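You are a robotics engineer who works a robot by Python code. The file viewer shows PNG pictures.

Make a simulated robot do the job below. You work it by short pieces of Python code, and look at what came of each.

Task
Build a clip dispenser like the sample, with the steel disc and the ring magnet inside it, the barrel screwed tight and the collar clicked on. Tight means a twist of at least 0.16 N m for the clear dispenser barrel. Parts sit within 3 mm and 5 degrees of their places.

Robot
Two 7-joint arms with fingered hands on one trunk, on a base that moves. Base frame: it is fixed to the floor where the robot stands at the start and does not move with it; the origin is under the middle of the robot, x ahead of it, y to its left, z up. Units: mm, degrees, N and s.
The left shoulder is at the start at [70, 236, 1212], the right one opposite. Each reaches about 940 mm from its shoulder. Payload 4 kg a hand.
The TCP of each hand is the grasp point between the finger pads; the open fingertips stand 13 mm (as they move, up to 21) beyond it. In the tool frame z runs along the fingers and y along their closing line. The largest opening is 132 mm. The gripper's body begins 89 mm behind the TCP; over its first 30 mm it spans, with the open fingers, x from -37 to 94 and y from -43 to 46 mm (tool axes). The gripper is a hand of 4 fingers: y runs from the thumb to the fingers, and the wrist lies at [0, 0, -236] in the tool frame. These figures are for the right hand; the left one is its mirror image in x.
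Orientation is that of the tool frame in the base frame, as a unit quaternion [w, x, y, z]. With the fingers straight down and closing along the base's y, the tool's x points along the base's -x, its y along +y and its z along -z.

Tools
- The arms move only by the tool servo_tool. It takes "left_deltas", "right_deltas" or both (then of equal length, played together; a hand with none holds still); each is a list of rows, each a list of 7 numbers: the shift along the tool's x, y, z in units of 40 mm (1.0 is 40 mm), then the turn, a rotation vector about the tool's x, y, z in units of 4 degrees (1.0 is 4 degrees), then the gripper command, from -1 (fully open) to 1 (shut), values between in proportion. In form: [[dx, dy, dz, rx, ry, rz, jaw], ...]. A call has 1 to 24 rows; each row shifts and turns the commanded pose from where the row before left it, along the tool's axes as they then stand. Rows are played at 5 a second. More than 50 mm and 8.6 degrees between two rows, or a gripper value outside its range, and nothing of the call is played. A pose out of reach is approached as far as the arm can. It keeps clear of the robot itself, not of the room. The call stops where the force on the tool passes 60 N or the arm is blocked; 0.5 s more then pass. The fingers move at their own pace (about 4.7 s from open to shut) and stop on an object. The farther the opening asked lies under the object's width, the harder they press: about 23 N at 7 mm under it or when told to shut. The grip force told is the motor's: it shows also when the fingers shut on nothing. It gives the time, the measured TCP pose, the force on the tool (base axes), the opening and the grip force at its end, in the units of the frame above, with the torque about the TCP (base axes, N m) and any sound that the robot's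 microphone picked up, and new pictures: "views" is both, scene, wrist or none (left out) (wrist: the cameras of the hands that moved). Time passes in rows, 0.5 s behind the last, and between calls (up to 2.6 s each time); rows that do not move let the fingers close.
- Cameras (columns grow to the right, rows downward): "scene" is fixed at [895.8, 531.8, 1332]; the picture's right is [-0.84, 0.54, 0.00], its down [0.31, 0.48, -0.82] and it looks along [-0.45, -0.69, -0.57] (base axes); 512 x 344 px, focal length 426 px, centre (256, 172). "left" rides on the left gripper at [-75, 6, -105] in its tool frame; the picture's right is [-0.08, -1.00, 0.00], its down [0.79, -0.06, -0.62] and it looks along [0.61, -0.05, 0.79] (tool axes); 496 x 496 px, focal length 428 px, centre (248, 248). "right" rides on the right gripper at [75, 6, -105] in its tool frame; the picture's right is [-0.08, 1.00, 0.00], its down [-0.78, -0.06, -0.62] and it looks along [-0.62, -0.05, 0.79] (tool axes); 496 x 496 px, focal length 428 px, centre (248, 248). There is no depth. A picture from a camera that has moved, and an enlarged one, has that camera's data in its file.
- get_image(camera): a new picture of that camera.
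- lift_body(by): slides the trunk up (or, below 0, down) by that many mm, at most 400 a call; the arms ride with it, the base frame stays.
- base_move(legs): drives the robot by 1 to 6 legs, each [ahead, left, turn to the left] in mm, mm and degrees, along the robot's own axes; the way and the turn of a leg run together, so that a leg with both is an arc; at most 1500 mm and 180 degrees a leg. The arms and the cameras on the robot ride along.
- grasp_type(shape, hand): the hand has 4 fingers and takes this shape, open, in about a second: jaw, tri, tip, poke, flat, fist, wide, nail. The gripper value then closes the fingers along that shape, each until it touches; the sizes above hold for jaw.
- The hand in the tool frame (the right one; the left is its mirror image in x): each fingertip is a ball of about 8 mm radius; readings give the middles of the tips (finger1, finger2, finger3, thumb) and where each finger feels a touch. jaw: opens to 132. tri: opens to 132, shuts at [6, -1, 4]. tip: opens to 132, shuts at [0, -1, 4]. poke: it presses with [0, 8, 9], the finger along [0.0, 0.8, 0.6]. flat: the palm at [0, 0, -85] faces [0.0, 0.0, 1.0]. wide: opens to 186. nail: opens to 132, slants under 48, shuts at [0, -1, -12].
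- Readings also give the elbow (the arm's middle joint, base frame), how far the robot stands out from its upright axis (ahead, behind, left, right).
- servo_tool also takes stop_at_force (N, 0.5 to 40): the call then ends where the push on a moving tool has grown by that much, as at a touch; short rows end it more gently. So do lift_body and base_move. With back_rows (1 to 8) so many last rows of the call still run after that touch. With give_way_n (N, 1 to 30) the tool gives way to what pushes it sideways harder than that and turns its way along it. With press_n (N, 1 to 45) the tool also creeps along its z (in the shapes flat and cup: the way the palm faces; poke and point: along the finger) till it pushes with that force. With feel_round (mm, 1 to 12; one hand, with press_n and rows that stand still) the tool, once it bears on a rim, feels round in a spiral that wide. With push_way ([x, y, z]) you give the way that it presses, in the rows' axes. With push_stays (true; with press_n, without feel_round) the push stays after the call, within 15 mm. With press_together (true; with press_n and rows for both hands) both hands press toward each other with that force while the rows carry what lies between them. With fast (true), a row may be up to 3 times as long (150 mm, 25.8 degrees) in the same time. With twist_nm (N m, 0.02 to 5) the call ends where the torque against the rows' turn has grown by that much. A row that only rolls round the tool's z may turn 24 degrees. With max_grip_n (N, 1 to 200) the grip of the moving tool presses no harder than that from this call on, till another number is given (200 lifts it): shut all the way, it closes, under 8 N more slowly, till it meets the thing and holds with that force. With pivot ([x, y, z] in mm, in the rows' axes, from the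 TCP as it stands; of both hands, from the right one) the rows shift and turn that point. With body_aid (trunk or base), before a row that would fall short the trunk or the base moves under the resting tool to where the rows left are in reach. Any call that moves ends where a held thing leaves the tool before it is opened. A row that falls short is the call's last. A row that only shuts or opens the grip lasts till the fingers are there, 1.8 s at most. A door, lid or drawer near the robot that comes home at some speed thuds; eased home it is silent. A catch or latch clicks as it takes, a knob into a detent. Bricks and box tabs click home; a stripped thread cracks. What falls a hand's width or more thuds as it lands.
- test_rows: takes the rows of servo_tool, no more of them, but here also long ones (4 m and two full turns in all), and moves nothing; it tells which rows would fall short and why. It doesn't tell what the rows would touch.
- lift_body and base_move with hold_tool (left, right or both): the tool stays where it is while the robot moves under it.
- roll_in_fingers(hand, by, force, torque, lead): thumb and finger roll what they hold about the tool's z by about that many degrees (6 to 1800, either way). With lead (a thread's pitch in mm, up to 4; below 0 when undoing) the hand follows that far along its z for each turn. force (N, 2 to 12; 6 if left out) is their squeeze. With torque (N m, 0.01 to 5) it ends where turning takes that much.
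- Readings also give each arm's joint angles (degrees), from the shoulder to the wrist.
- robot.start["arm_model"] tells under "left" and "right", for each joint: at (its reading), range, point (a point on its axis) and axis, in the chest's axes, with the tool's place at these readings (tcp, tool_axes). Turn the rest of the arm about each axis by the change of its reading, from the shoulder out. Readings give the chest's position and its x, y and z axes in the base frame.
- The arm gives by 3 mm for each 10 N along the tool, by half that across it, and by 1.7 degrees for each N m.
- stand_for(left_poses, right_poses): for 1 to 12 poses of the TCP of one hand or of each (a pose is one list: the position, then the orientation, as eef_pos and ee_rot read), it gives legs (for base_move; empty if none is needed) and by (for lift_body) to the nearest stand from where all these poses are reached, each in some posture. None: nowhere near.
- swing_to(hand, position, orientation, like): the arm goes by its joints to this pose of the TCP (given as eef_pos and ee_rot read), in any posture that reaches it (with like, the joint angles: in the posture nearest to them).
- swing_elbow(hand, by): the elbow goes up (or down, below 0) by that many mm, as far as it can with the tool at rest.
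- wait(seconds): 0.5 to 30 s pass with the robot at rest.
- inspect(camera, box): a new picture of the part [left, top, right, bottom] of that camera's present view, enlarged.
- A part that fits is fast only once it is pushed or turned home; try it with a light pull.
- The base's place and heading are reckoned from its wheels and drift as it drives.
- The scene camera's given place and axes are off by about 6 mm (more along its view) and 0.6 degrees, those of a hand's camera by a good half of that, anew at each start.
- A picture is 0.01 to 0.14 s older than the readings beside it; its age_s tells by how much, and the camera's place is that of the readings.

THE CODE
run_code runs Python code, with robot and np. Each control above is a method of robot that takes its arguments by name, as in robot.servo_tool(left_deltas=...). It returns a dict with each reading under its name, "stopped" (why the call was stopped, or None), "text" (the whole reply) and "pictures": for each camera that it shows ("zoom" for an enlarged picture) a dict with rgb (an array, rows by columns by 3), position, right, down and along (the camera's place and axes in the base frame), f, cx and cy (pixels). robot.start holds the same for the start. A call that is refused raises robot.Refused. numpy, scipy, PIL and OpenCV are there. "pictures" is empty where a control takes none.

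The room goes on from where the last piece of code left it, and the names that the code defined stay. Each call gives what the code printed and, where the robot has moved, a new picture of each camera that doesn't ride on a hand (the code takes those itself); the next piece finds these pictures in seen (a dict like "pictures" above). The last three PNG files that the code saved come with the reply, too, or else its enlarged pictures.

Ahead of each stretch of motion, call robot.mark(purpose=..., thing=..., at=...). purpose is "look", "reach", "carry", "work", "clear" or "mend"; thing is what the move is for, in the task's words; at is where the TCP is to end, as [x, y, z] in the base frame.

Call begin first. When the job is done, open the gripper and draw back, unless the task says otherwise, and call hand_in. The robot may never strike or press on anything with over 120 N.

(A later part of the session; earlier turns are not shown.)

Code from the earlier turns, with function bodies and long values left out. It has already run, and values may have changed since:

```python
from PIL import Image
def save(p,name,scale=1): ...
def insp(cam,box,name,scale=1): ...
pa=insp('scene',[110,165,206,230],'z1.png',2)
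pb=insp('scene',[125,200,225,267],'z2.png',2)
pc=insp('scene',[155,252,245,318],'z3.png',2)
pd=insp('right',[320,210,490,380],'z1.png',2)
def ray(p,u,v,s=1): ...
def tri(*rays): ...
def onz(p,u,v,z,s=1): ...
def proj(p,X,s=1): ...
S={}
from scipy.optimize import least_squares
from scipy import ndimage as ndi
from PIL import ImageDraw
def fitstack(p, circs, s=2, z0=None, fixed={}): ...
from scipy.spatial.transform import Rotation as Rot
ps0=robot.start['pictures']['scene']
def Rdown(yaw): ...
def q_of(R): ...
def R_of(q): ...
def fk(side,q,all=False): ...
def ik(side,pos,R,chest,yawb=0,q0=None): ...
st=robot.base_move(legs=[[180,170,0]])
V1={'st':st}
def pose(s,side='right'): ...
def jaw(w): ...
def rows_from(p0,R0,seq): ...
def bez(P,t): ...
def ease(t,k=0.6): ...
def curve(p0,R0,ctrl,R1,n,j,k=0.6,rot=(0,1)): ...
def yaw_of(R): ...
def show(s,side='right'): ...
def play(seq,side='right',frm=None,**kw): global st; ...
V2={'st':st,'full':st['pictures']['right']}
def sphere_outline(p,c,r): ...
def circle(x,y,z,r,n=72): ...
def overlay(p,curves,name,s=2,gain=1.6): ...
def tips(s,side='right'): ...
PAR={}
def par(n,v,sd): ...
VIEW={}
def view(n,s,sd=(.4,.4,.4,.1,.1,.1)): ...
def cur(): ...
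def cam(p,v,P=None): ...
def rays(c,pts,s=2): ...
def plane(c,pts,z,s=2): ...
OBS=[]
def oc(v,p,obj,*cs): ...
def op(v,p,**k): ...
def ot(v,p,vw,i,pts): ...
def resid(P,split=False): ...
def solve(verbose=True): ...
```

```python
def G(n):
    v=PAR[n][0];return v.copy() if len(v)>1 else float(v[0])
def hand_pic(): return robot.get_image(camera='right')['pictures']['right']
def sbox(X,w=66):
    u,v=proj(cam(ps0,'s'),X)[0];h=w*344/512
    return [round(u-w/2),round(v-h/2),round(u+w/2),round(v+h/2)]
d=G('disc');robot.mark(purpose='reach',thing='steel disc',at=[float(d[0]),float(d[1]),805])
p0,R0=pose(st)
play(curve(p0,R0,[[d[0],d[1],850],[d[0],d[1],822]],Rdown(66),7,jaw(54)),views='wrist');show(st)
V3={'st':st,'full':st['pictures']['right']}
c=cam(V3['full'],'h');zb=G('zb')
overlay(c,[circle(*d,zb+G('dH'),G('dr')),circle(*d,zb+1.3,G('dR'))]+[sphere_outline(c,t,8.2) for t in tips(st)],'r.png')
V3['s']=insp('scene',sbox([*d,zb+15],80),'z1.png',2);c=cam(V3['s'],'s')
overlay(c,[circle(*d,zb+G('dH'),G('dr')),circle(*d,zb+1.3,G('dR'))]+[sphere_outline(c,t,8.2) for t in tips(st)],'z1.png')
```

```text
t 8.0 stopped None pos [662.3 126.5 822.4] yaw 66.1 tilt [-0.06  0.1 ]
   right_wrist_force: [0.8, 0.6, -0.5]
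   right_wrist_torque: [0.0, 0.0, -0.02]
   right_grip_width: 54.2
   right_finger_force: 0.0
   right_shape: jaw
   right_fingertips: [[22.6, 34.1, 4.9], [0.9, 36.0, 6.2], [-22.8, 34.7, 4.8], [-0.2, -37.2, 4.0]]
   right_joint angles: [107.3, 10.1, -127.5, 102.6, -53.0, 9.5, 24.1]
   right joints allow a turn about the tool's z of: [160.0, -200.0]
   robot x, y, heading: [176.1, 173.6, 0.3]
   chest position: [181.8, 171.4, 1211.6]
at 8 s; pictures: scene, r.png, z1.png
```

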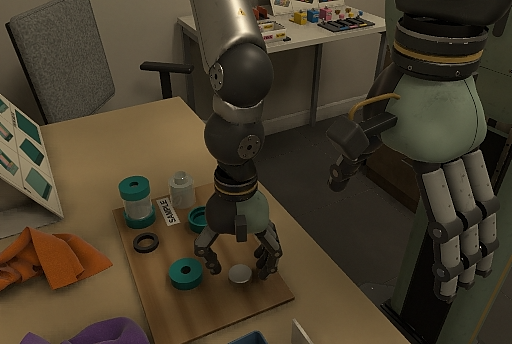

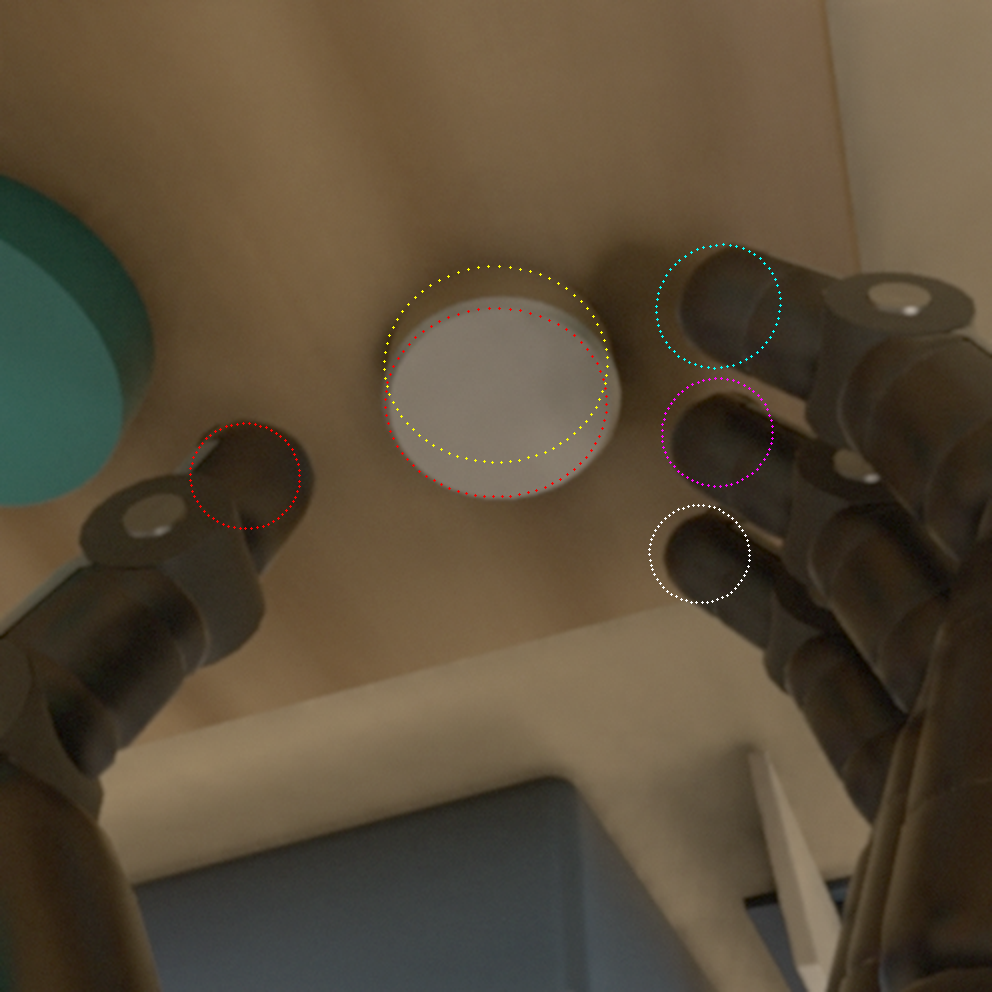

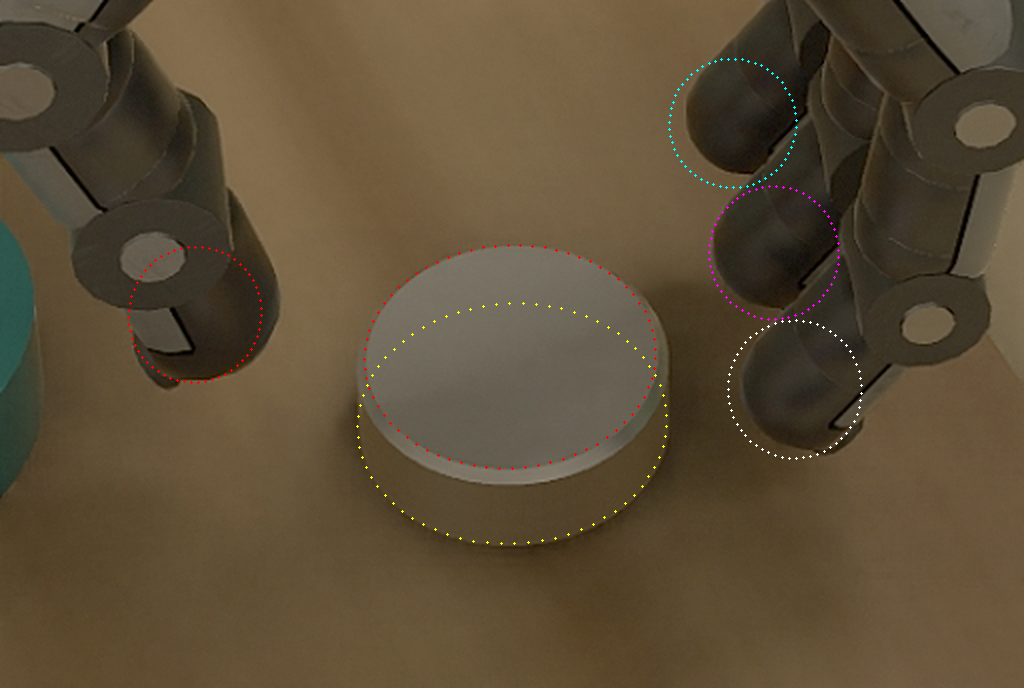

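```python
p0,R0=pose(st)
tgt=p0+R0.apply([0,2.7,0]);tgt[2]=804.8
seq=curve(p0,R0,[[tgt[0],tgt[1],818],tgt],R0,5,[jaw(w) for w in (54,54,50,50,47)])+[(tgt,R0,jaw(31))]*3
play(seq,views='wrist',max_grip_n=12);show(st)
V4={'st':st,'full':st['pictures']['right']}
c=cam(V4['full'],'h')
overlay(c,[circle(*d,zb+G('dH'),G('dr'))],'r.png')
V4['s']=insp('scene',sbox([*d,zb+10],70),'z1.png',2);c=cam(V4['s'],'s')
overlay(c,[circle(*d,zb+G('dH'),G('dr'))],'z1.png');print(tgt)
```

```text
t 10.9 stopped None pos [657.9 128.  804.3] yaw 66.1 tilt [-0.06  0.1 ]
   right_wrist_force: [0.5, 0.4, 0.1]
   right_mean force: [0.87, -0.46, 0.66]
   right_wrist_torque: [0.01, 0.03, -0.02]
   right_grip_width: 30.3
   right_finger_force: 1.8
   right_shape: jaw
   right_fingertips: [[22.7, 19.8, 5.2], [0.1, 25.7, 6.3], [-22.6, 19.8, 5.4], [-0.1, -24.9, 3.0]]
   right_touch: [-, [0.3, 19.7, 5.8], -, [-1.4, -16.5, 4.0]]
   right_joint angles: [105.2, 9.7, -128.2, 101.8, -52.3, 7.8, 23.9]
   right joints allow a turn about the tool's z of: [160.0, -200.0]
   robot x, y, heading: [176.1, 173.6, 0.3]
   chest position: [181.8, 171.4, 1211.6]
[659.83 127.59 804.8 ]
at 11 s; pictures: scene, r.png, z1.png
```

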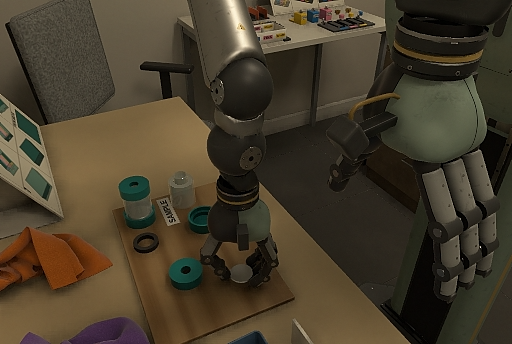

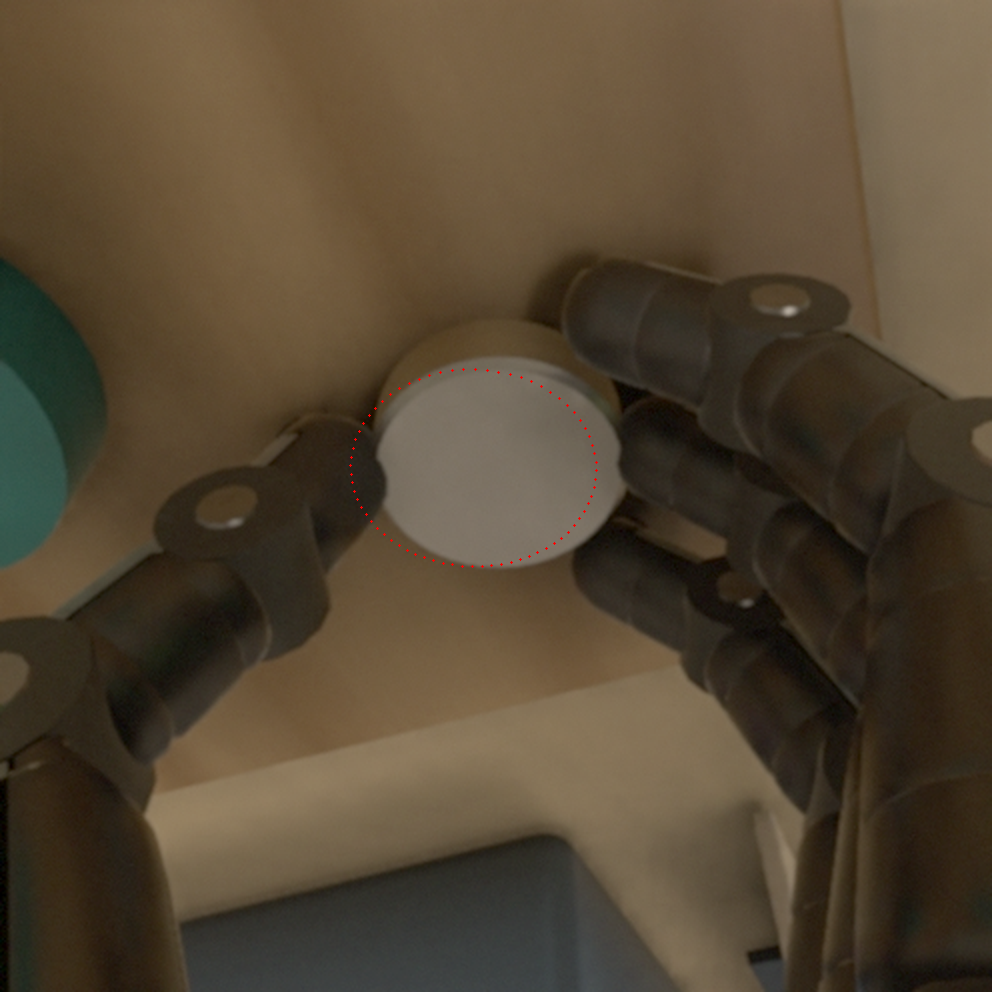

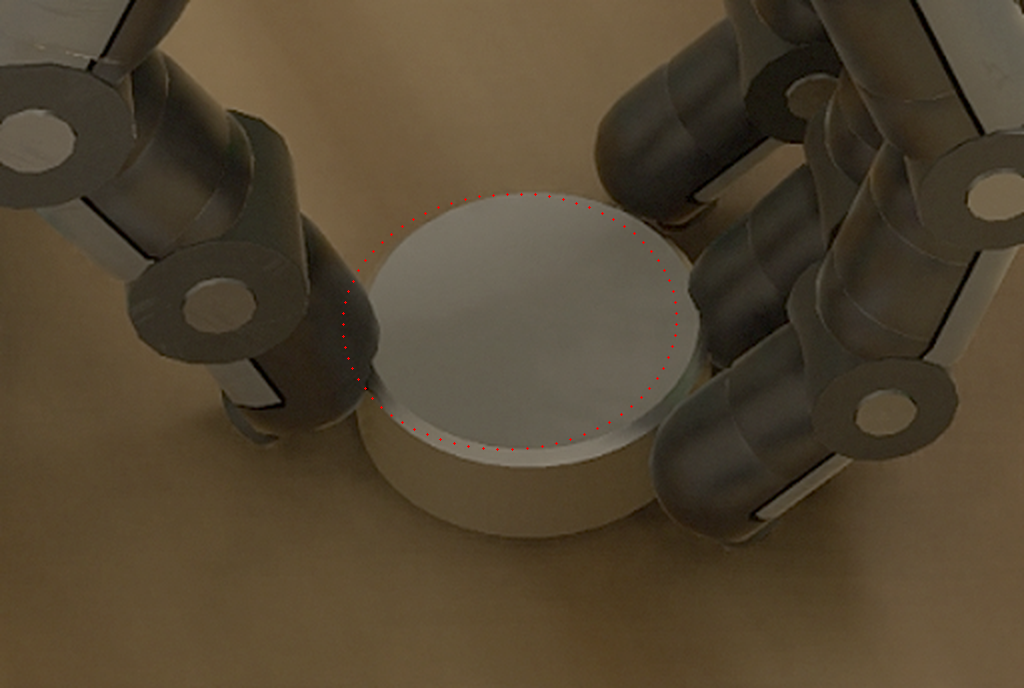

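```python
r=robot.get_image(camera='right');print([k for k in r.keys()]);print(r['text']);print(r['pictures']['right']['position'],V4['full']['position'])
st=robot.servo_tool(right_deltas=[[0,0,0,0,0,0,1]]*2,views='wrist',max_grip_n=12);show(st)
V4={'st':st,'full':st['pictures']['right']}
c=cam(V4['full'],'h')
overlay(c,[circle(*d,zb+G('dH'),G('dr'))],'r.png')
V4['s']=insp('scene',sbox([*d,zb+10],70),'z1.png',2);c=cam(V4['s'],'s')
overlay(c,[circle(*d,zb+G('dH'),G('dr'))],'z1.png')
```

```text
['stopped', 'text', 'taken', 'pictures']
taken
[622.5  61.4 908.3] [622.5  61.4 908.3]
t 11.8 stopped None pos [658.2 127.8 804.2] yaw 66.1 tilt [-0.06  0.1 ]
   right_wrist_force: [1.2, 0.1, 1.2]
   right_mean force: [0.41, 0.19, 0.39]
   right_wrist_torque: [0.02, 0.04, -0.02]
   right_grip_width: 29.9
   right_finger_force: 11.9
   right_shape: jaw
   right_fingertips: [[23.0, 15.6, 4.5], [-0.4, 25.9, 5.3], [-23.4, 17.0, 3.5], [-0.3, -23.1, 3.0]]
   right_touch: [-, [0.0, 20.6, 6.1], -, [-0.5, -16.1, 3.1]]
   right_joint angles: [105.2, 9.7, -128.2, 101.8, -52.3, 7.8, 23.9]
   right joints allow a turn about the tool's z of: [160.0, -200.0]
   robot x, y, heading: [176.1, 173.6, 0.3]
   chest position: [181.9, 171.3, 1211.6]
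at 12 s; pictures: scene, r.png, z1.png
```

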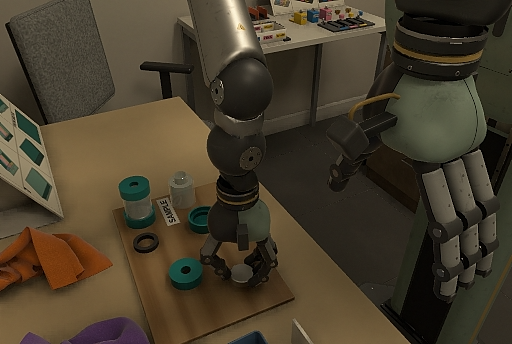

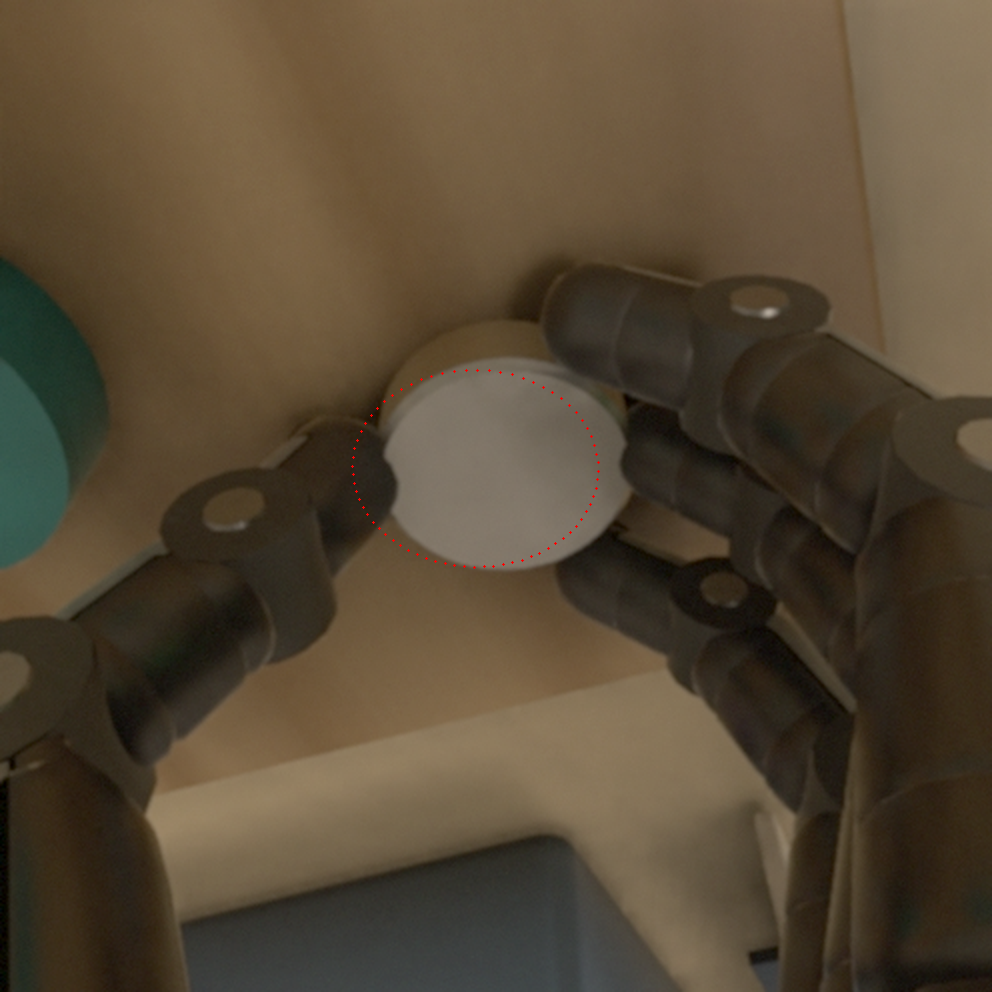

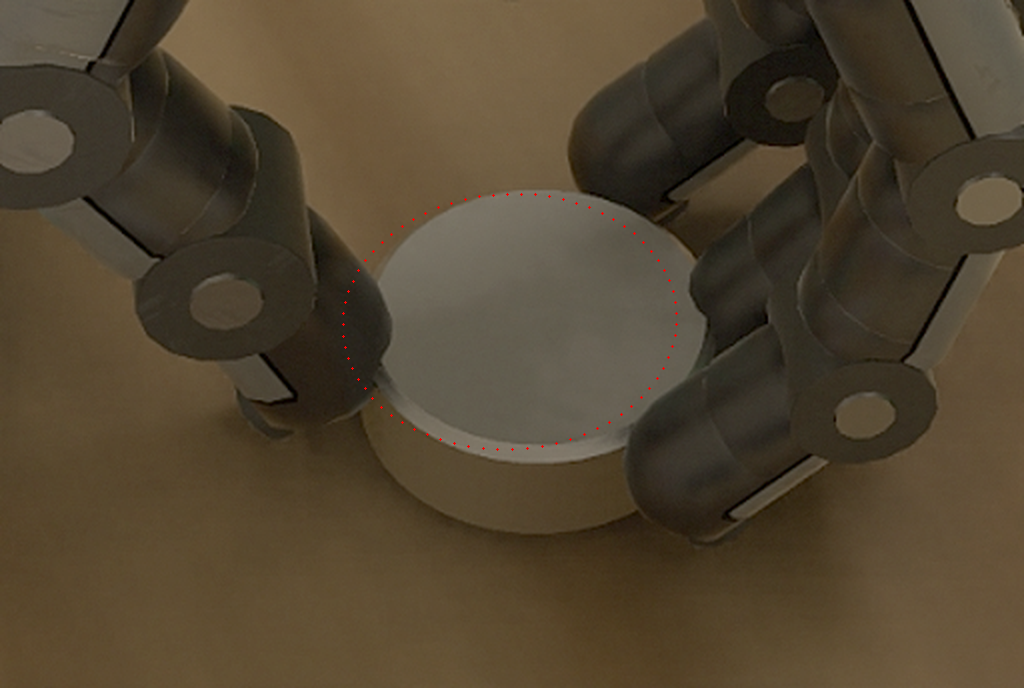

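```python
for n,V in (('1',V1),('2',V2),('3',V3),('4',V4)):
    p,R=pose(V['st'])
    for k,v in V.items():
        if k!='st' and v['position'][2]<1300: print(n,k,R.inv().apply(v['position']-p),R.inv().apply(v['along'])*100,R.inv().apply(v['right'])*100,v['age_s'])
print(st.keys())
```

```text
1 base [  73.39    5.39 -105.25] [-61.3   -4.98  78.86] [-7.8  99.7   0.22] 0.04
1 ring [  73.39    5.39 -105.25] [-61.3   -4.98  78.86] [-7.8  99.7   0.22] 0.04
1 collar [  73.39    5.39 -105.25] [-61.3   -4.98  78.86] [-7.8  99.7   0.22] 0.04
2 full [  74.93    5.1  -102.64] [-61.38  -4.97  78.79] [-7.79 99.69  0.2 ] 0.021
2 disc [  74.93    5.1  -102.64] [-61.38  -4.97  78.79] [-7.79 99.69  0.2 ] 0.021
2 f [  74.93    5.1  -102.64] [-61.38  -4.97  78.79] [-7.79 99.69  0.2 ] 0.021
2 t [  74.93    5.1  -102.64] [-61.38  -4.97  78.79] [-7.79 99.69  0.2 ] 0.021
3 full [  75.28    6.88 -103.97] [-61.57  -4.96  78.64] [-7.82 99.7   0.17] 0.037
4 full [  75.07    5.66 -104.07] [-61.61  -4.91  78.61] [-7.87 99.7   0.07] 0.051
dict_keys(['stopped', 'text', 'time_s', 'left_eef_pos', 'left_ee_rot', 'left_wrist_force', 'left_mean force', 'left_wrist_torque', 'left_grip_width', 'left_finger_force', 'left_shape', 'left_fingertips', 'left_joint angles', 'left_elbow', 'right_eef_pos', 'right_ee_rot', 'right_wrist_force', 'right_mean force', 'right_wrist_torque', 'right_grip_width', 'right_finger_force', 'right_shape', 'right_fingertips', 'right_touch', 'right_joint angles', 'right_elbow', "right joints allow a turn about the tool's z of", 'trunk travel left (down, up)', 'robot x, y, heading', 'stands out', 'chest position', 'chest axes', 'pictures'])
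at 12 s; pictures: none, as the robot has not moved
```

```python
CAMP=np.array([75.,6.,-105.])
_al=np.array([-61.47,-4.95,78.72]);_al/=np.linalg.norm(_al);_r=np.array([-7.82,99.7,.17]);_r-=_al*(_r@_al);_r/=np.linalg.norm(_r);CAMA=np.stack([_r,np.cross(_al,_r),_al],1)
def est(s,pic):
    p,R=pose(s);R2=Rot.from_matrix(np.stack([pic['right'],pic['down'],pic['along']],1)@CAMA.T)
    Rm=Rot.concatenate([R,R2]).mean()
    return (p+pic['position']-Rm.apply(CAMP))/2,Rm
b=G('base')
p0,R0=est(st,V4['full'])
tgt=np.r_[b,830.]-R0.apply([0,1.2,0])
robot.mark(purpose='carry',thing='steel disc',at=[float(tgt[0]),float(tgt[1]),823])
seq=curve(p0,R0,[p0+[0,0,70],tgt+[0,0,40],tgt],Rdown(66),12,1,k=0.85)
play(seq,frm=(p0,R0),views='wrist');show(st)
V5={'st':st,'full':hand_pic()};print(p0,tgt,est(st,V5['full'])[0])
overlay(V5['full'],[],'r.png')
V5['h']=insp('right',[150,110,350,310],'z1.png',2);overlay(V5['h'],[],'z1.png')
V5['s']=insp('scene',sbox([*b,zb+22],80),'z2.png',2);overlay(V5['s'],[],'z2.png')
```

```text
t 15.1 stopped None pos [650.1 -24.6 829.2] yaw 65.6 tilt [0.35 0.09]
   right_wrist_force: [0.1, -0.4, -1.0]
   right_wrist_torque: [0.01, -0.02, 0.02]
   right_grip_width: 25.3
   right_finger_force: 11.6
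   right_shape: jaw
   right_fingertips: [[23.1, 15.0, 2.7], [0.0, 26.7, 6.0], [-22.3, 16.3, 4.3], [-0.3, -23.1, 3.0]]
   right_touch: [-, [-1.1, 21.1, 7.2], [-16.9, 12.2, 4.3], [-0.1, -15.4, 3.8]]
   right_joint angles: [106.8, 36.6, -125.9, 113.7, -61.2, 1.9, 8.0]
   right joints allow a turn about the tool's z of: [170.0, -180.0]
   robot x, y, heading: [176.1, 173.6, 0.3]
   chest position: [183.6, 171.9, 1211.0]
[658.35 127.75 803.77] [649.63 -24.68 830.  ] [650.3  -25.12 829.31]
at 15 s; pictures: scene, r.png, z1.png, z2.png
```

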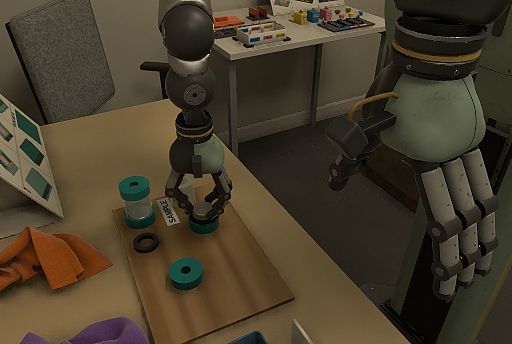

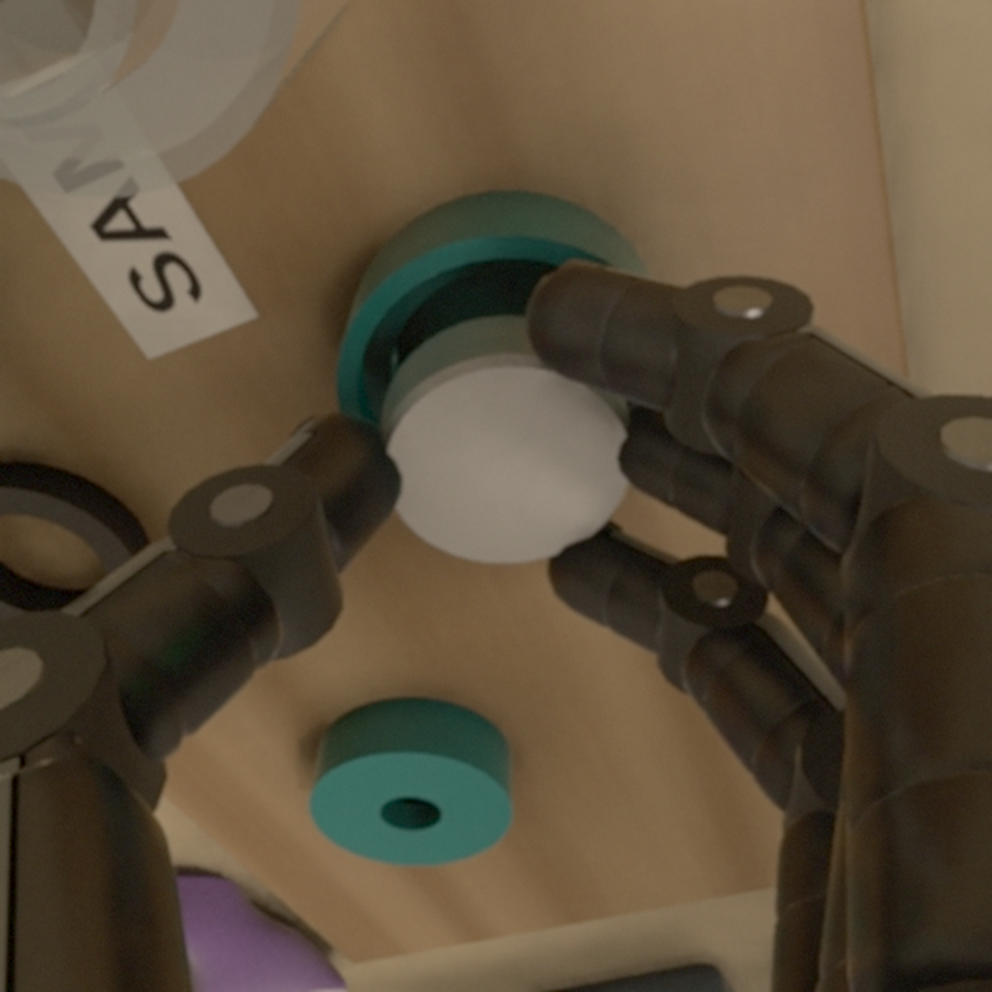

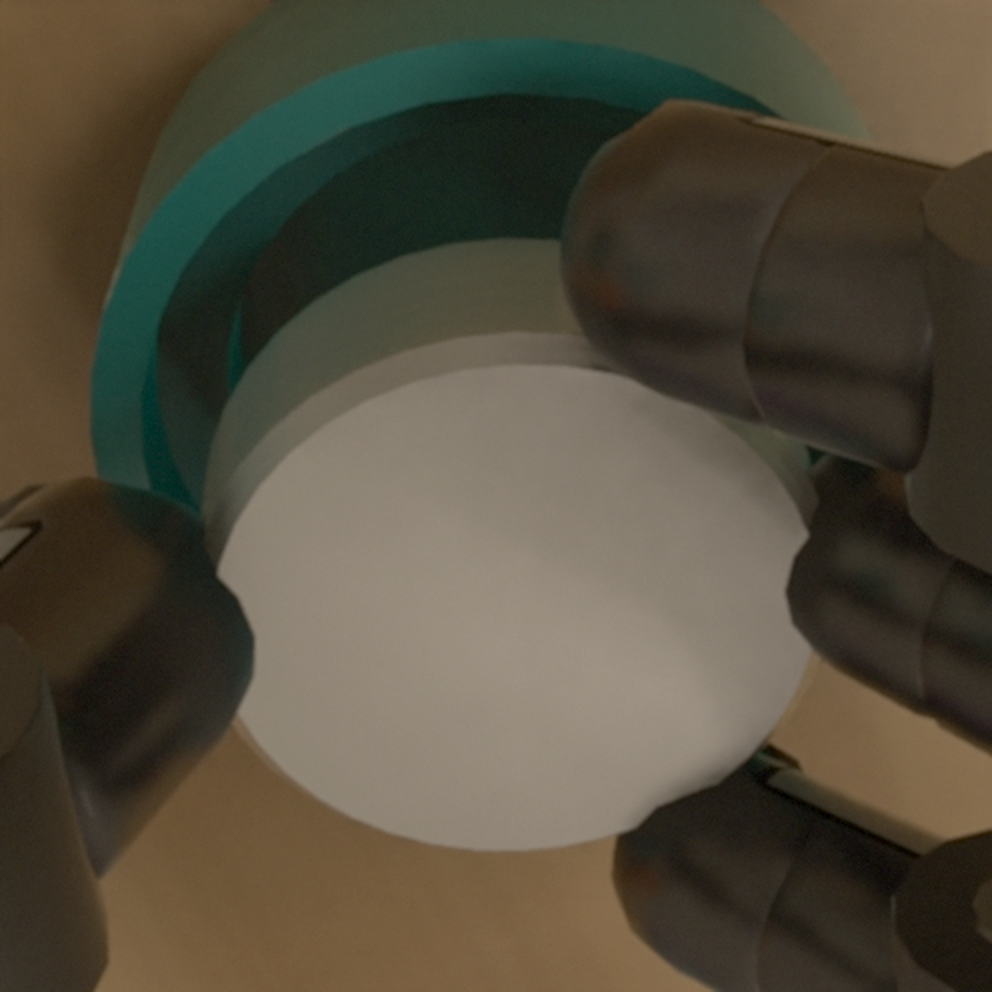

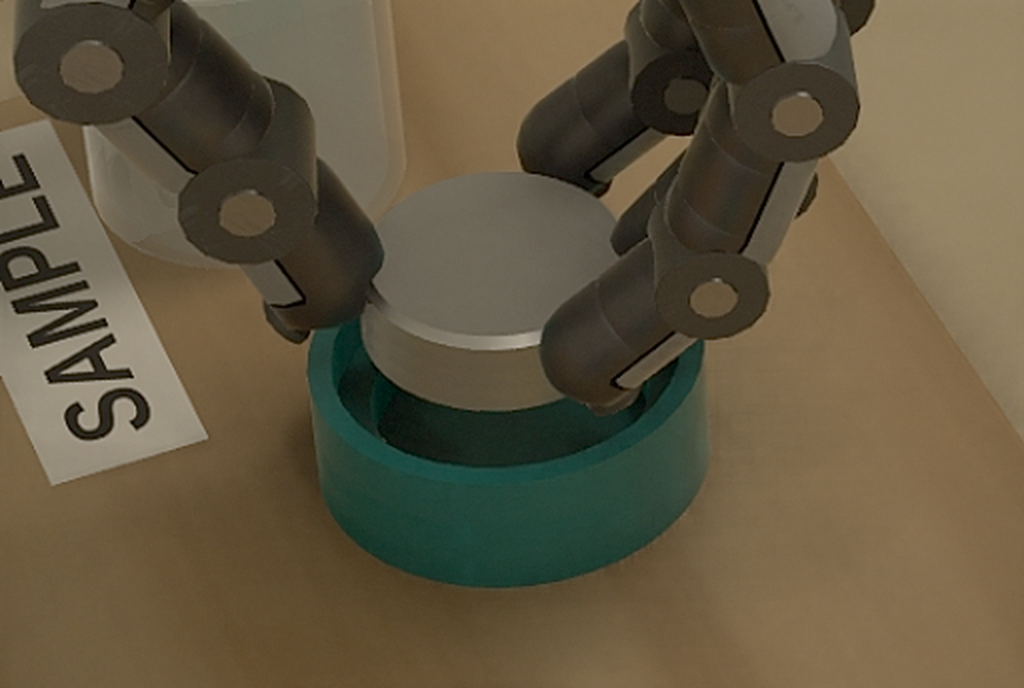

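```python
VP={}
def view(n,s,pic,sd=(.5,.5,.5,.1,.1,.1)): VIEW[n]=s;VP[n]=est(s,pic);par('v'+n,np.zeros(6),np.array(sd))
view('0',robot.start,pd,(4,4,.6,.1,.1,.5));view('1',V1['st'],V1['base']);view('2',V2['st'],V2['full']);view('5',V5['st'],V5['full'])
def vpose(v,P=None):
    P=P or cur();e=P['v'+v];p,R=VP[v];return p+e[:3],Rot.from_rotvec(e[3:],degrees=True)*R
def cam(p,v,P=None):
    P=P or cur()
    if v=='s': A=np.stack([p['right'],p['down'],p['along']],1);o=np.array(p['position'],float);e=P['scene']
    else:
        t,R=est(st,p) if v=='h' else vpose(v,P)
        A=R.as_matrix()@CAMA;o=t+R.apply(CAMP);e=P['hand']
    o=o+A@e[:3];A=A@Rot.from_rotvec(e[3:],degrees=True).as_matrix()
    q=dict(p);q.update(position=o,right=A[:,0],down=A[:,1],along=A[:,2]);return q
par('tn2',np.zeros(3),0.7)
def resid(P,split=False):
    out=[];cache={}
    for o in OBS:
        k=id(o[2])
        if k not in cache: cache[k]=cam(o[2],o[1],P)
        c=cache[k]
        if o[0]=='c':
            z=P['zb'][0]+(0 if o[5]=='b' else P[o[5]][0]);q=plane(c,o[6],z)
            out.append((np.linalg.norm(q[:,:2]-P[o[3]],axis=1)-P[o[4]][0])/.15)
        elif o[0]=='p': out.append((plane(c,[o[4]],P['zb'][0]+.2)[0,:2]-P[o[3]])/.25)
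        else:
            p,R=vpose(o[3],P);t=p+R.apply(np.array(VIEW[o[3]]['right_fingertips'][o[4]])+P['tn'+o[3]])
            out.append((np.linalg.norm(np.cross(t-c['position'],rays(c,o[5])),axis=1)-P['tipr'][0])/.6)
    return out if split else np.concatenate(out)
op('5',V5['full'],L3=(258,316),L4=(149,359))
oc('5',V5['full'],'collar',('cR','cH',[(310,805),(412,865),(514,808),(412,752)]),('cR','b',[(414,698)]))
oc('5',V5['full'],'base',('bR','b',[(510,190)]))
oc('5',V5['h'],'base',('bR','bH',[(91,400),(520,38),(250,121),(750,95),(140,230)]),('br1','bH',[(141,415),(520,94),(300,153)]))
oc('s',V5['s'],'base',('bR','bH',[(307,365),(495,484),(400,467),(620,452)]),('bR','b',[(505,587)]),('br1','bH',[(495,467),(332,365)]))
solve()
def fitheld(obs,x0,tilt_sd=5):
    # obs: (cam, r, dz, pts); pose: centre (x,y,z) and tilt
    def f(x):
        n=np.array([np.radians(x[3]),np.radians(x[4]),1]);n/=np.linalg.norm(n);out=[]
        for c,r,dz,pts in obs:
            dd=rays(c,pts);o=c['position']
            if dz is None:  # side silhouette of the cylinder
                m=np.cross(dd,n);m/=np.linalg.norm(m,axis=1,keepdims=True);out.append(np.abs(m@(x[:3]-o))-r);continue
            cc=x[:3]+n*dz;q=o+dd*(((cc-o)@n)/(dd@n))[:,None];out.append(np.linalg.norm(q-cc,axis=1)-r)
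        return np.r_[np.concatenate(out)/.15,x[3:]/tilt_sd]
    o=least_squares(f,np.r_[x0,0,0]);print('fit',o.x,'+-',np.sqrt(np.diag(np.linalg.inv(o.jac.T@o.jac))),'res',o.fun[:-2]*.15);return o.x
ch=cam(V5['h'],'5');cs=cam(V5['s'],'s');zb=G('zb');b=G('base')
x=fitheld([(ch,G('dr'),0,[(530,365),(505,851),(300,440),(300,792),(222,558),(790,510),(795,700),(400,836)]),(cs,G('dr'),0,[(505,172),(490,336),(400,310),(400,205),(600,202)]),(cs,G('dR'),-1.3,[(490,349)]),(ch,G('dR'),-1.3,[(530,331)])],[*b,830])
print('disc-base',x[:2]-b,'in tool',vpose('5')[1].inv().apply(x[:3]-vpose('5')[0]),vpose('5')[0])
```

```text
hand [ 0.56 -3.58  0.82 -0.09  0.01  0.09] +- [0.6  0.69 0.83 0.09 0.13 0.13]; scene [ 4.78  4.21 -1.1  -0.13 -0.   -0.05] +- [1.68 1.18 1.74 0.06 0.13 0.1 ]; zb [788.98] +- [0.98]; base [647.79 -24.57] +- [0.59 0.59]; barrel [ 652.64 -107.29] +- [0.7  0.69]; sample [ 744.13 -101.89] +- [0.75 0.75]; ring [760.17 -30.5 ] +- [0.7  0.72]; collar [732.03  77.2 ] +- [0.63 0.67]; disc0 [712.32 155.8 ] +- [0.67 0.7 ]; disc [659.98 127.  ] +- [0.62 0.63]; L1 [ 674.67 -136.58] +- [0.78 0.75]; L2 [ 698.25 -139.35] +- [0.79 0.76]; L3 [684.79 -51.88] +- [0.65 0.65]; L4 [708.69 -54.76] +- [0.68 0.68]; bR [28.95] +- [0.07]; bH [19.89] +- [0.1]; br1 [25.43] +- [0.07]; bh1 [11.93] +- [0.13]; br2 [20.29] +- [0.08]; bh2 [3.96] +- [0.16]; aR [24.87] +- [0.12]; aH [51.49] +- [0.21]; an [14.03] +- [0.09]; aHn [64.89] +- [0.19]; cR [26.96] +- [0.07]; cH [17.09] +- [0.14]; cr [8.43] +- [0.04]; sH [82.32] +- [0.21]; sh [64.8] +- [0.21]; rR [21.98] +- [0.07]; rr [14.87] +- [0.06]; rH [8.74] +- [0.1]; dr [18.45] +- [0.07]; dR [19.8] +- [0.12]; dH [13.67] +- [0.26]; dh [12.38] +- [0.38]; tipr [8.26] +- [0.2]; v0 [-2.21 -1.21  0.34 -0.01 -0.09  0.21] +- [1.   1.25 0.52 0.09 0.09 0.16]; v1 [ 0.11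  0.32 -0.09  0.02  0.11  0.  ] +- [0.45 0.47 0.4  0.08 0.09 0.08]; v2 [-0.15 -0.29 -0.78  0.05  0.07  0.04] +- [0.43 0.44 0.47 0.1  0.1  0.1 ]; v5 [ 0.08 -0.04  0.58  0.01 -0.03 -0.06] +- [0.4  0.39 0.48 0.09 0.1  0.08]; tn2 [ 0.31  0.36 -0.22] +- [0.54 0.52 0.69]; 
rms 0.778490849468796
fit [648.3  -24.02 828.02  -1.79   0.82] +- [0.06 0.06 0.05 0.36 0.26] res [ 0.01 -0.17  0.13  0.39 -0.05 -0.31  0.11 -0.09  0.12  0.1  -0.3  -0.27
  0.02  0.05  0.09]
disc-base [0.52 0.55] in tool [-0.17  2.38  1.85] [650.38 -25.16 829.89]
at 15 s; pictures: none, as the robot has not moved
```

```python
def ring3(c,r,tilt=(0,0),dz=0,n=120):
    nn=np.array([np.radians(tilt[0]),np.radians(tilt[1]),1]);nn/=np.linalg.norm(nn)
    a=np.cross([0,1,0],nn);a/=np.linalg.norm(a);bb=np.cross(nn,a);t=np.linspace(0,2*np.pi,n,endpoint=False)
    return np.array(c)+nn*dz+r*(np.outer(np.cos(t),a)+np.outer(np.sin(t),bb))
def edges(c,X,keep=lambda u,v:True,w=3.,thr=1.2,sig=1.0):
    im=ndi.gaussian_filter(c['rgb'].astype(float),(sig,sig,0));uv=proj(c,X);T=np.roll(uv,-1,0)-np.roll(uv,1,0);T/=np.linalg.norm(T,axis=1,keepdims=True);N=T[:,::-1]*[1,-1]
    s=np.arange(-w-.5,w+.51,.125);out=[]
    for p,t,n in zip(uv,T,N):
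        if not keep(*(p*2)) or min(p)<5 or p[0]>im.shape[1]-5 or p[1]>im.shape[0]-5: continue
        Q=p+s[:,None,None]*n+np.arange(-2,2.1)[None,:,None]*t-0.5
        pr=np.stack([ndi.map_coordinates(im[...,k],[Q[...,1],Q[...,0]],order=1).mean(1) for k in range(3)],1)
        g=np.linalg.norm(pr[8:]-pr[:-8],axis=1);i=int(np.argmax(g))
        if g[i]>thr and 1<i<len(g)-2:
            m=(np.abs(np.arange(len(g))-i)<=10)&(g>0.7*g[i]);out.append((p+n*np.average(s[4:-4][m],weights=g[m]-0.7*g[i]))*2)
    return np.array(out)
def dots(p,sets,name,gain=1.6):
    im=Image.fromarray(np.clip(255*(p['rgb']/255.)**(1/gain),0,255).astype(np.uint8));im=im.resize((im.width*2,im.height*2),Image.LANCZOS);d=ImageDraw.Draw(im)
    for i,c in enumerate(sets):
        for u,v in c: d.ellipse([u-1.5,v-1.5,u+.5,v+.5],fill=['red','yellow','cyan','magenta','white'][i%5])
    im.save(name)
def fitc(obs,x0,tilt_sd=5,z_sd=100,dr_sd=0.001):
    def f(x):
        n=np.array([np.radians(x[3]),np.radians(x[4]),1]);n/=np.linalg.norm(n);out=[]
        for c,r,dz,pts in obs:
            if len(pts)==0: continue
            dd=rays(c,pts);o=c['position']
            if dz is None:
                m=np.cross(dd,n);m/=np.linalg.norm(m,axis=1,keepdims=True);out.append(np.abs(m@(x[:3]-o))-r-x[5]);continue
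            cc=x[:3]+n*dz;q=o+dd*(((cc-o)@n)/(dd@n))[:,None];out.append(np.linalg.norm(q-cc,axis=1)-r-x[5])
        return np.r_[np.concatenate(out)/.15,x[3:5]/tilt_sd,(x[2]-x0[2])/z_sd,x[5]/dr_sd]
    def g(x):
        r=f(x);r[:-4]=np.sign(r[:-4])*np.sqrt(np.log1p(r[:-4]**2));return r
    o=least_squares(f,np.r_[x0[:3],0,0,0]);o=least_squares(g,o.x);print('fit',o.x,'median res %.2f'%np.median(np.abs(f(o.x)[:-4]*.15)),len(o.fun));return o.x
e1=edges(ch,ring3(x[:3],G('dr'),x[3:5]),lambda u,v:(u>260 and u<590) or (v>440 and v<530) or (u>700 and 680<v<740),w=3.5)
e2=edges(cs,ring3(x[:3],G('dr'),x[3:5]),lambda u,v:390<u<535 or (u>560 and v<215),w=2)
xd=fitc([(ch,G('dr'),0,e1),(cs,G('dr'),0,e2)],x,dr_sd=.3)
bt=np.r_[b,zb+G('bH')]
e3=edges(ch,ring3(bt,G('bR')),lambda u,v:(u<150 and v<460) or v<100 or (u<500 and v<300),w=4);e4=edges(cs,ring3(bt,G('bR')),lambda u,v:v>345)
e5=edges(ch,ring3(bt,G('br1')),lambda u,v:(u<180 and v<460) or (u<620 and v<300),w=4);e6=edges(cs,ring3(bt,G('br1')),lambda u,v:v>425 or (u<400 and v>345))
xb=fitc([(ch,G('bR'),0,e3),(cs,G('bR'),0,e4),(ch,G('br1'),0,e5),(cs,G('br1'),0,e6)],bt,tilt_sd=.05)
print(bt,'disc-base',xd[:3]-xb[:3])
dots(ch,[e1,e3,e5],'z1.png');dots(cs,[e2,e4,e6],'z2.png')
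```

```text
fit [648.25 -24.03 827.99  -1.96   1.46   0.02] median res 0.02 127
fit [647.84 -24.55 808.78   0.01  -0.01  -0.  ] median res 0.03 186
[647.79 -24.57 808.87] disc-base [ 0.41  0.52 19.21]
at 15 s; pictures: z1.png, z2.png
```

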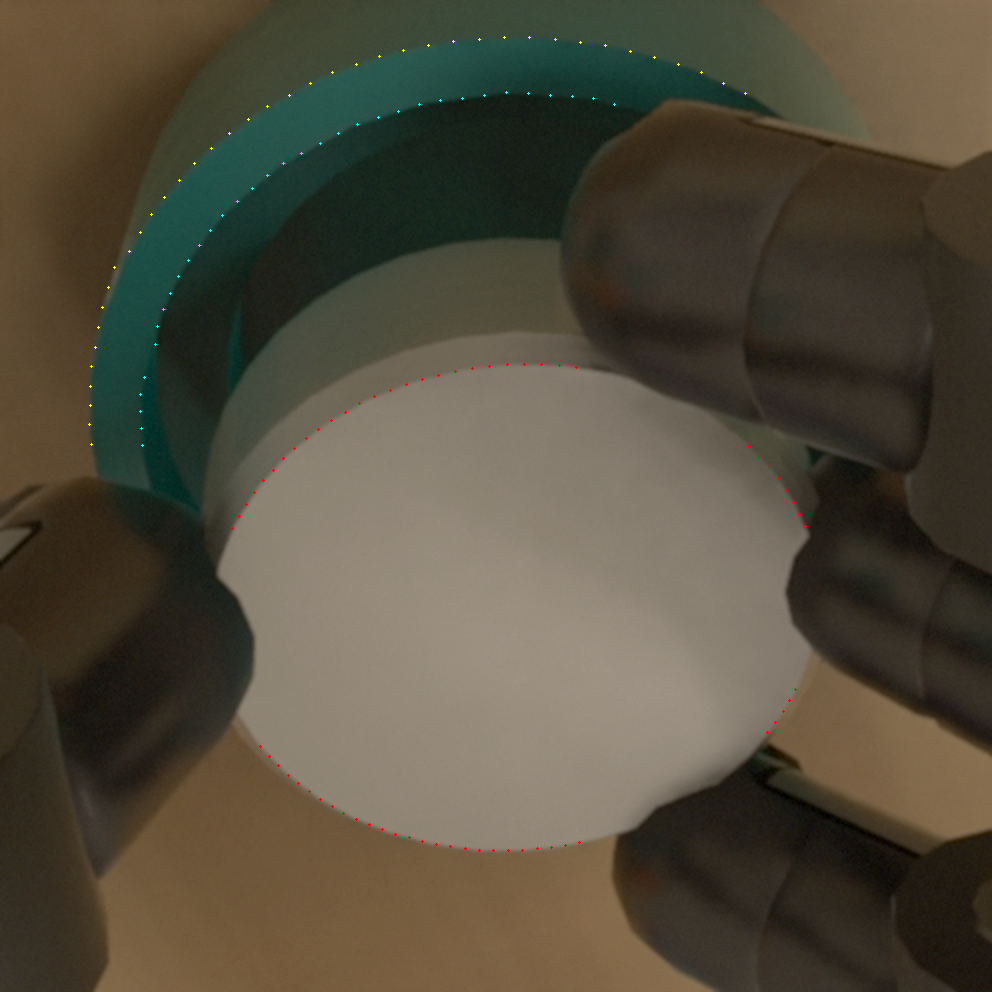

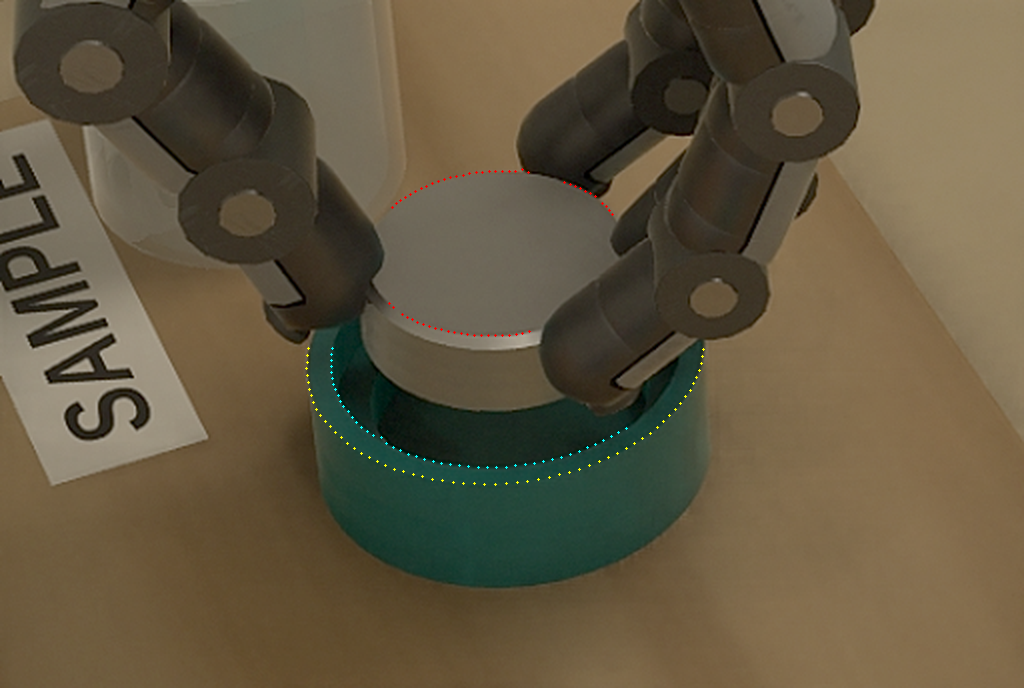

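```python
def nrm(t):
    n=np.array([np.radians(t[0]),np.radians(t[1]),1]);return n/np.linalg.norm(n)
def corr_seq(p0,R0,pt,tilt,goal,n,j,lat_first=True):
    rv=np.cross(nrm(tilt),[0,0,1]);seq=[]
    for i in range(1,n+1):
        a=min(1,i/n*(1.8 if lat_first else 1));Rc=Rot.from_rotvec(rv*a);dl=(goal-pt)*[a,a,ease(i/n)]
        seq.append((pt+dl+Rc.apply(p0-pt),Rc*R0,j))
    return seq
p0,R0=vpose('5');mid=xd[:3]-nrm(xd[3:5])*6.8
play(corr_seq(p0,R0,mid,xd[3:5],np.r_[xb[:2],mid[2]-6.5],4,1),frm=(p0,R0),stop_at_force=3);show(st)
def look_disc(V,x0):
    V['full']=hand_pic();V['h']=insp('right',[150,110,350,310],'z1.png',2);V['s']=insp('scene',sbox([*b,zb+22],80),'z2.png',2)
    ch=cam(V['h'],'h');cs=cam(V['s'],'s')
    overlay(ch,[ring3(x0,G('dr')),ring3(xb[:3],G('bR'))],'z1.png');overlay(cs,[ring3(x0,G('dr')),ring3(xb[:3],G('bR'))],'z2.png')
    return ch,cs
V6={'st':st};x0=np.r_[xb[:2],xd[2]-6.5];ch,cs=look_disc(V6,x0)
```

```text
t 16.3 stopped None pos [647.7 -24.6 823.2] yaw 65.8 tilt [-1.73  1.2 ]
   right_wrist_force: [0.7, 0.2, -1.7]
   right_wrist_torque: [-0.01, 0.0, 0.0]
   right_grip_width: 25.6
   right_finger_force: 11.8
   right_shape: jaw
   right_fingertips: [[23.1, 15.0, 2.7], [0.5, 25.8, 6.5], [-22.6, 15.5, 3.5], [-0.1, -22.9, 3.9]]
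   right_touch: [-, [0.6, 21.2, 5.9], [-17.2, 11.5, 5.3], [0.3, -15.8, 4.1]]
   right_joint angles: [105.7, 37.0, -125.9, 111.9, -60.5, 4.0, 6.1]
   right joints allow a turn about the tool's z of: [170.0, -180.0]
   robot x, y, heading: [176.1, 173.6, 0.3]
   chest position: [183.5, 172.0, 1211.0]
at 16 s; pictures: scene, z1.png, z2.png
```

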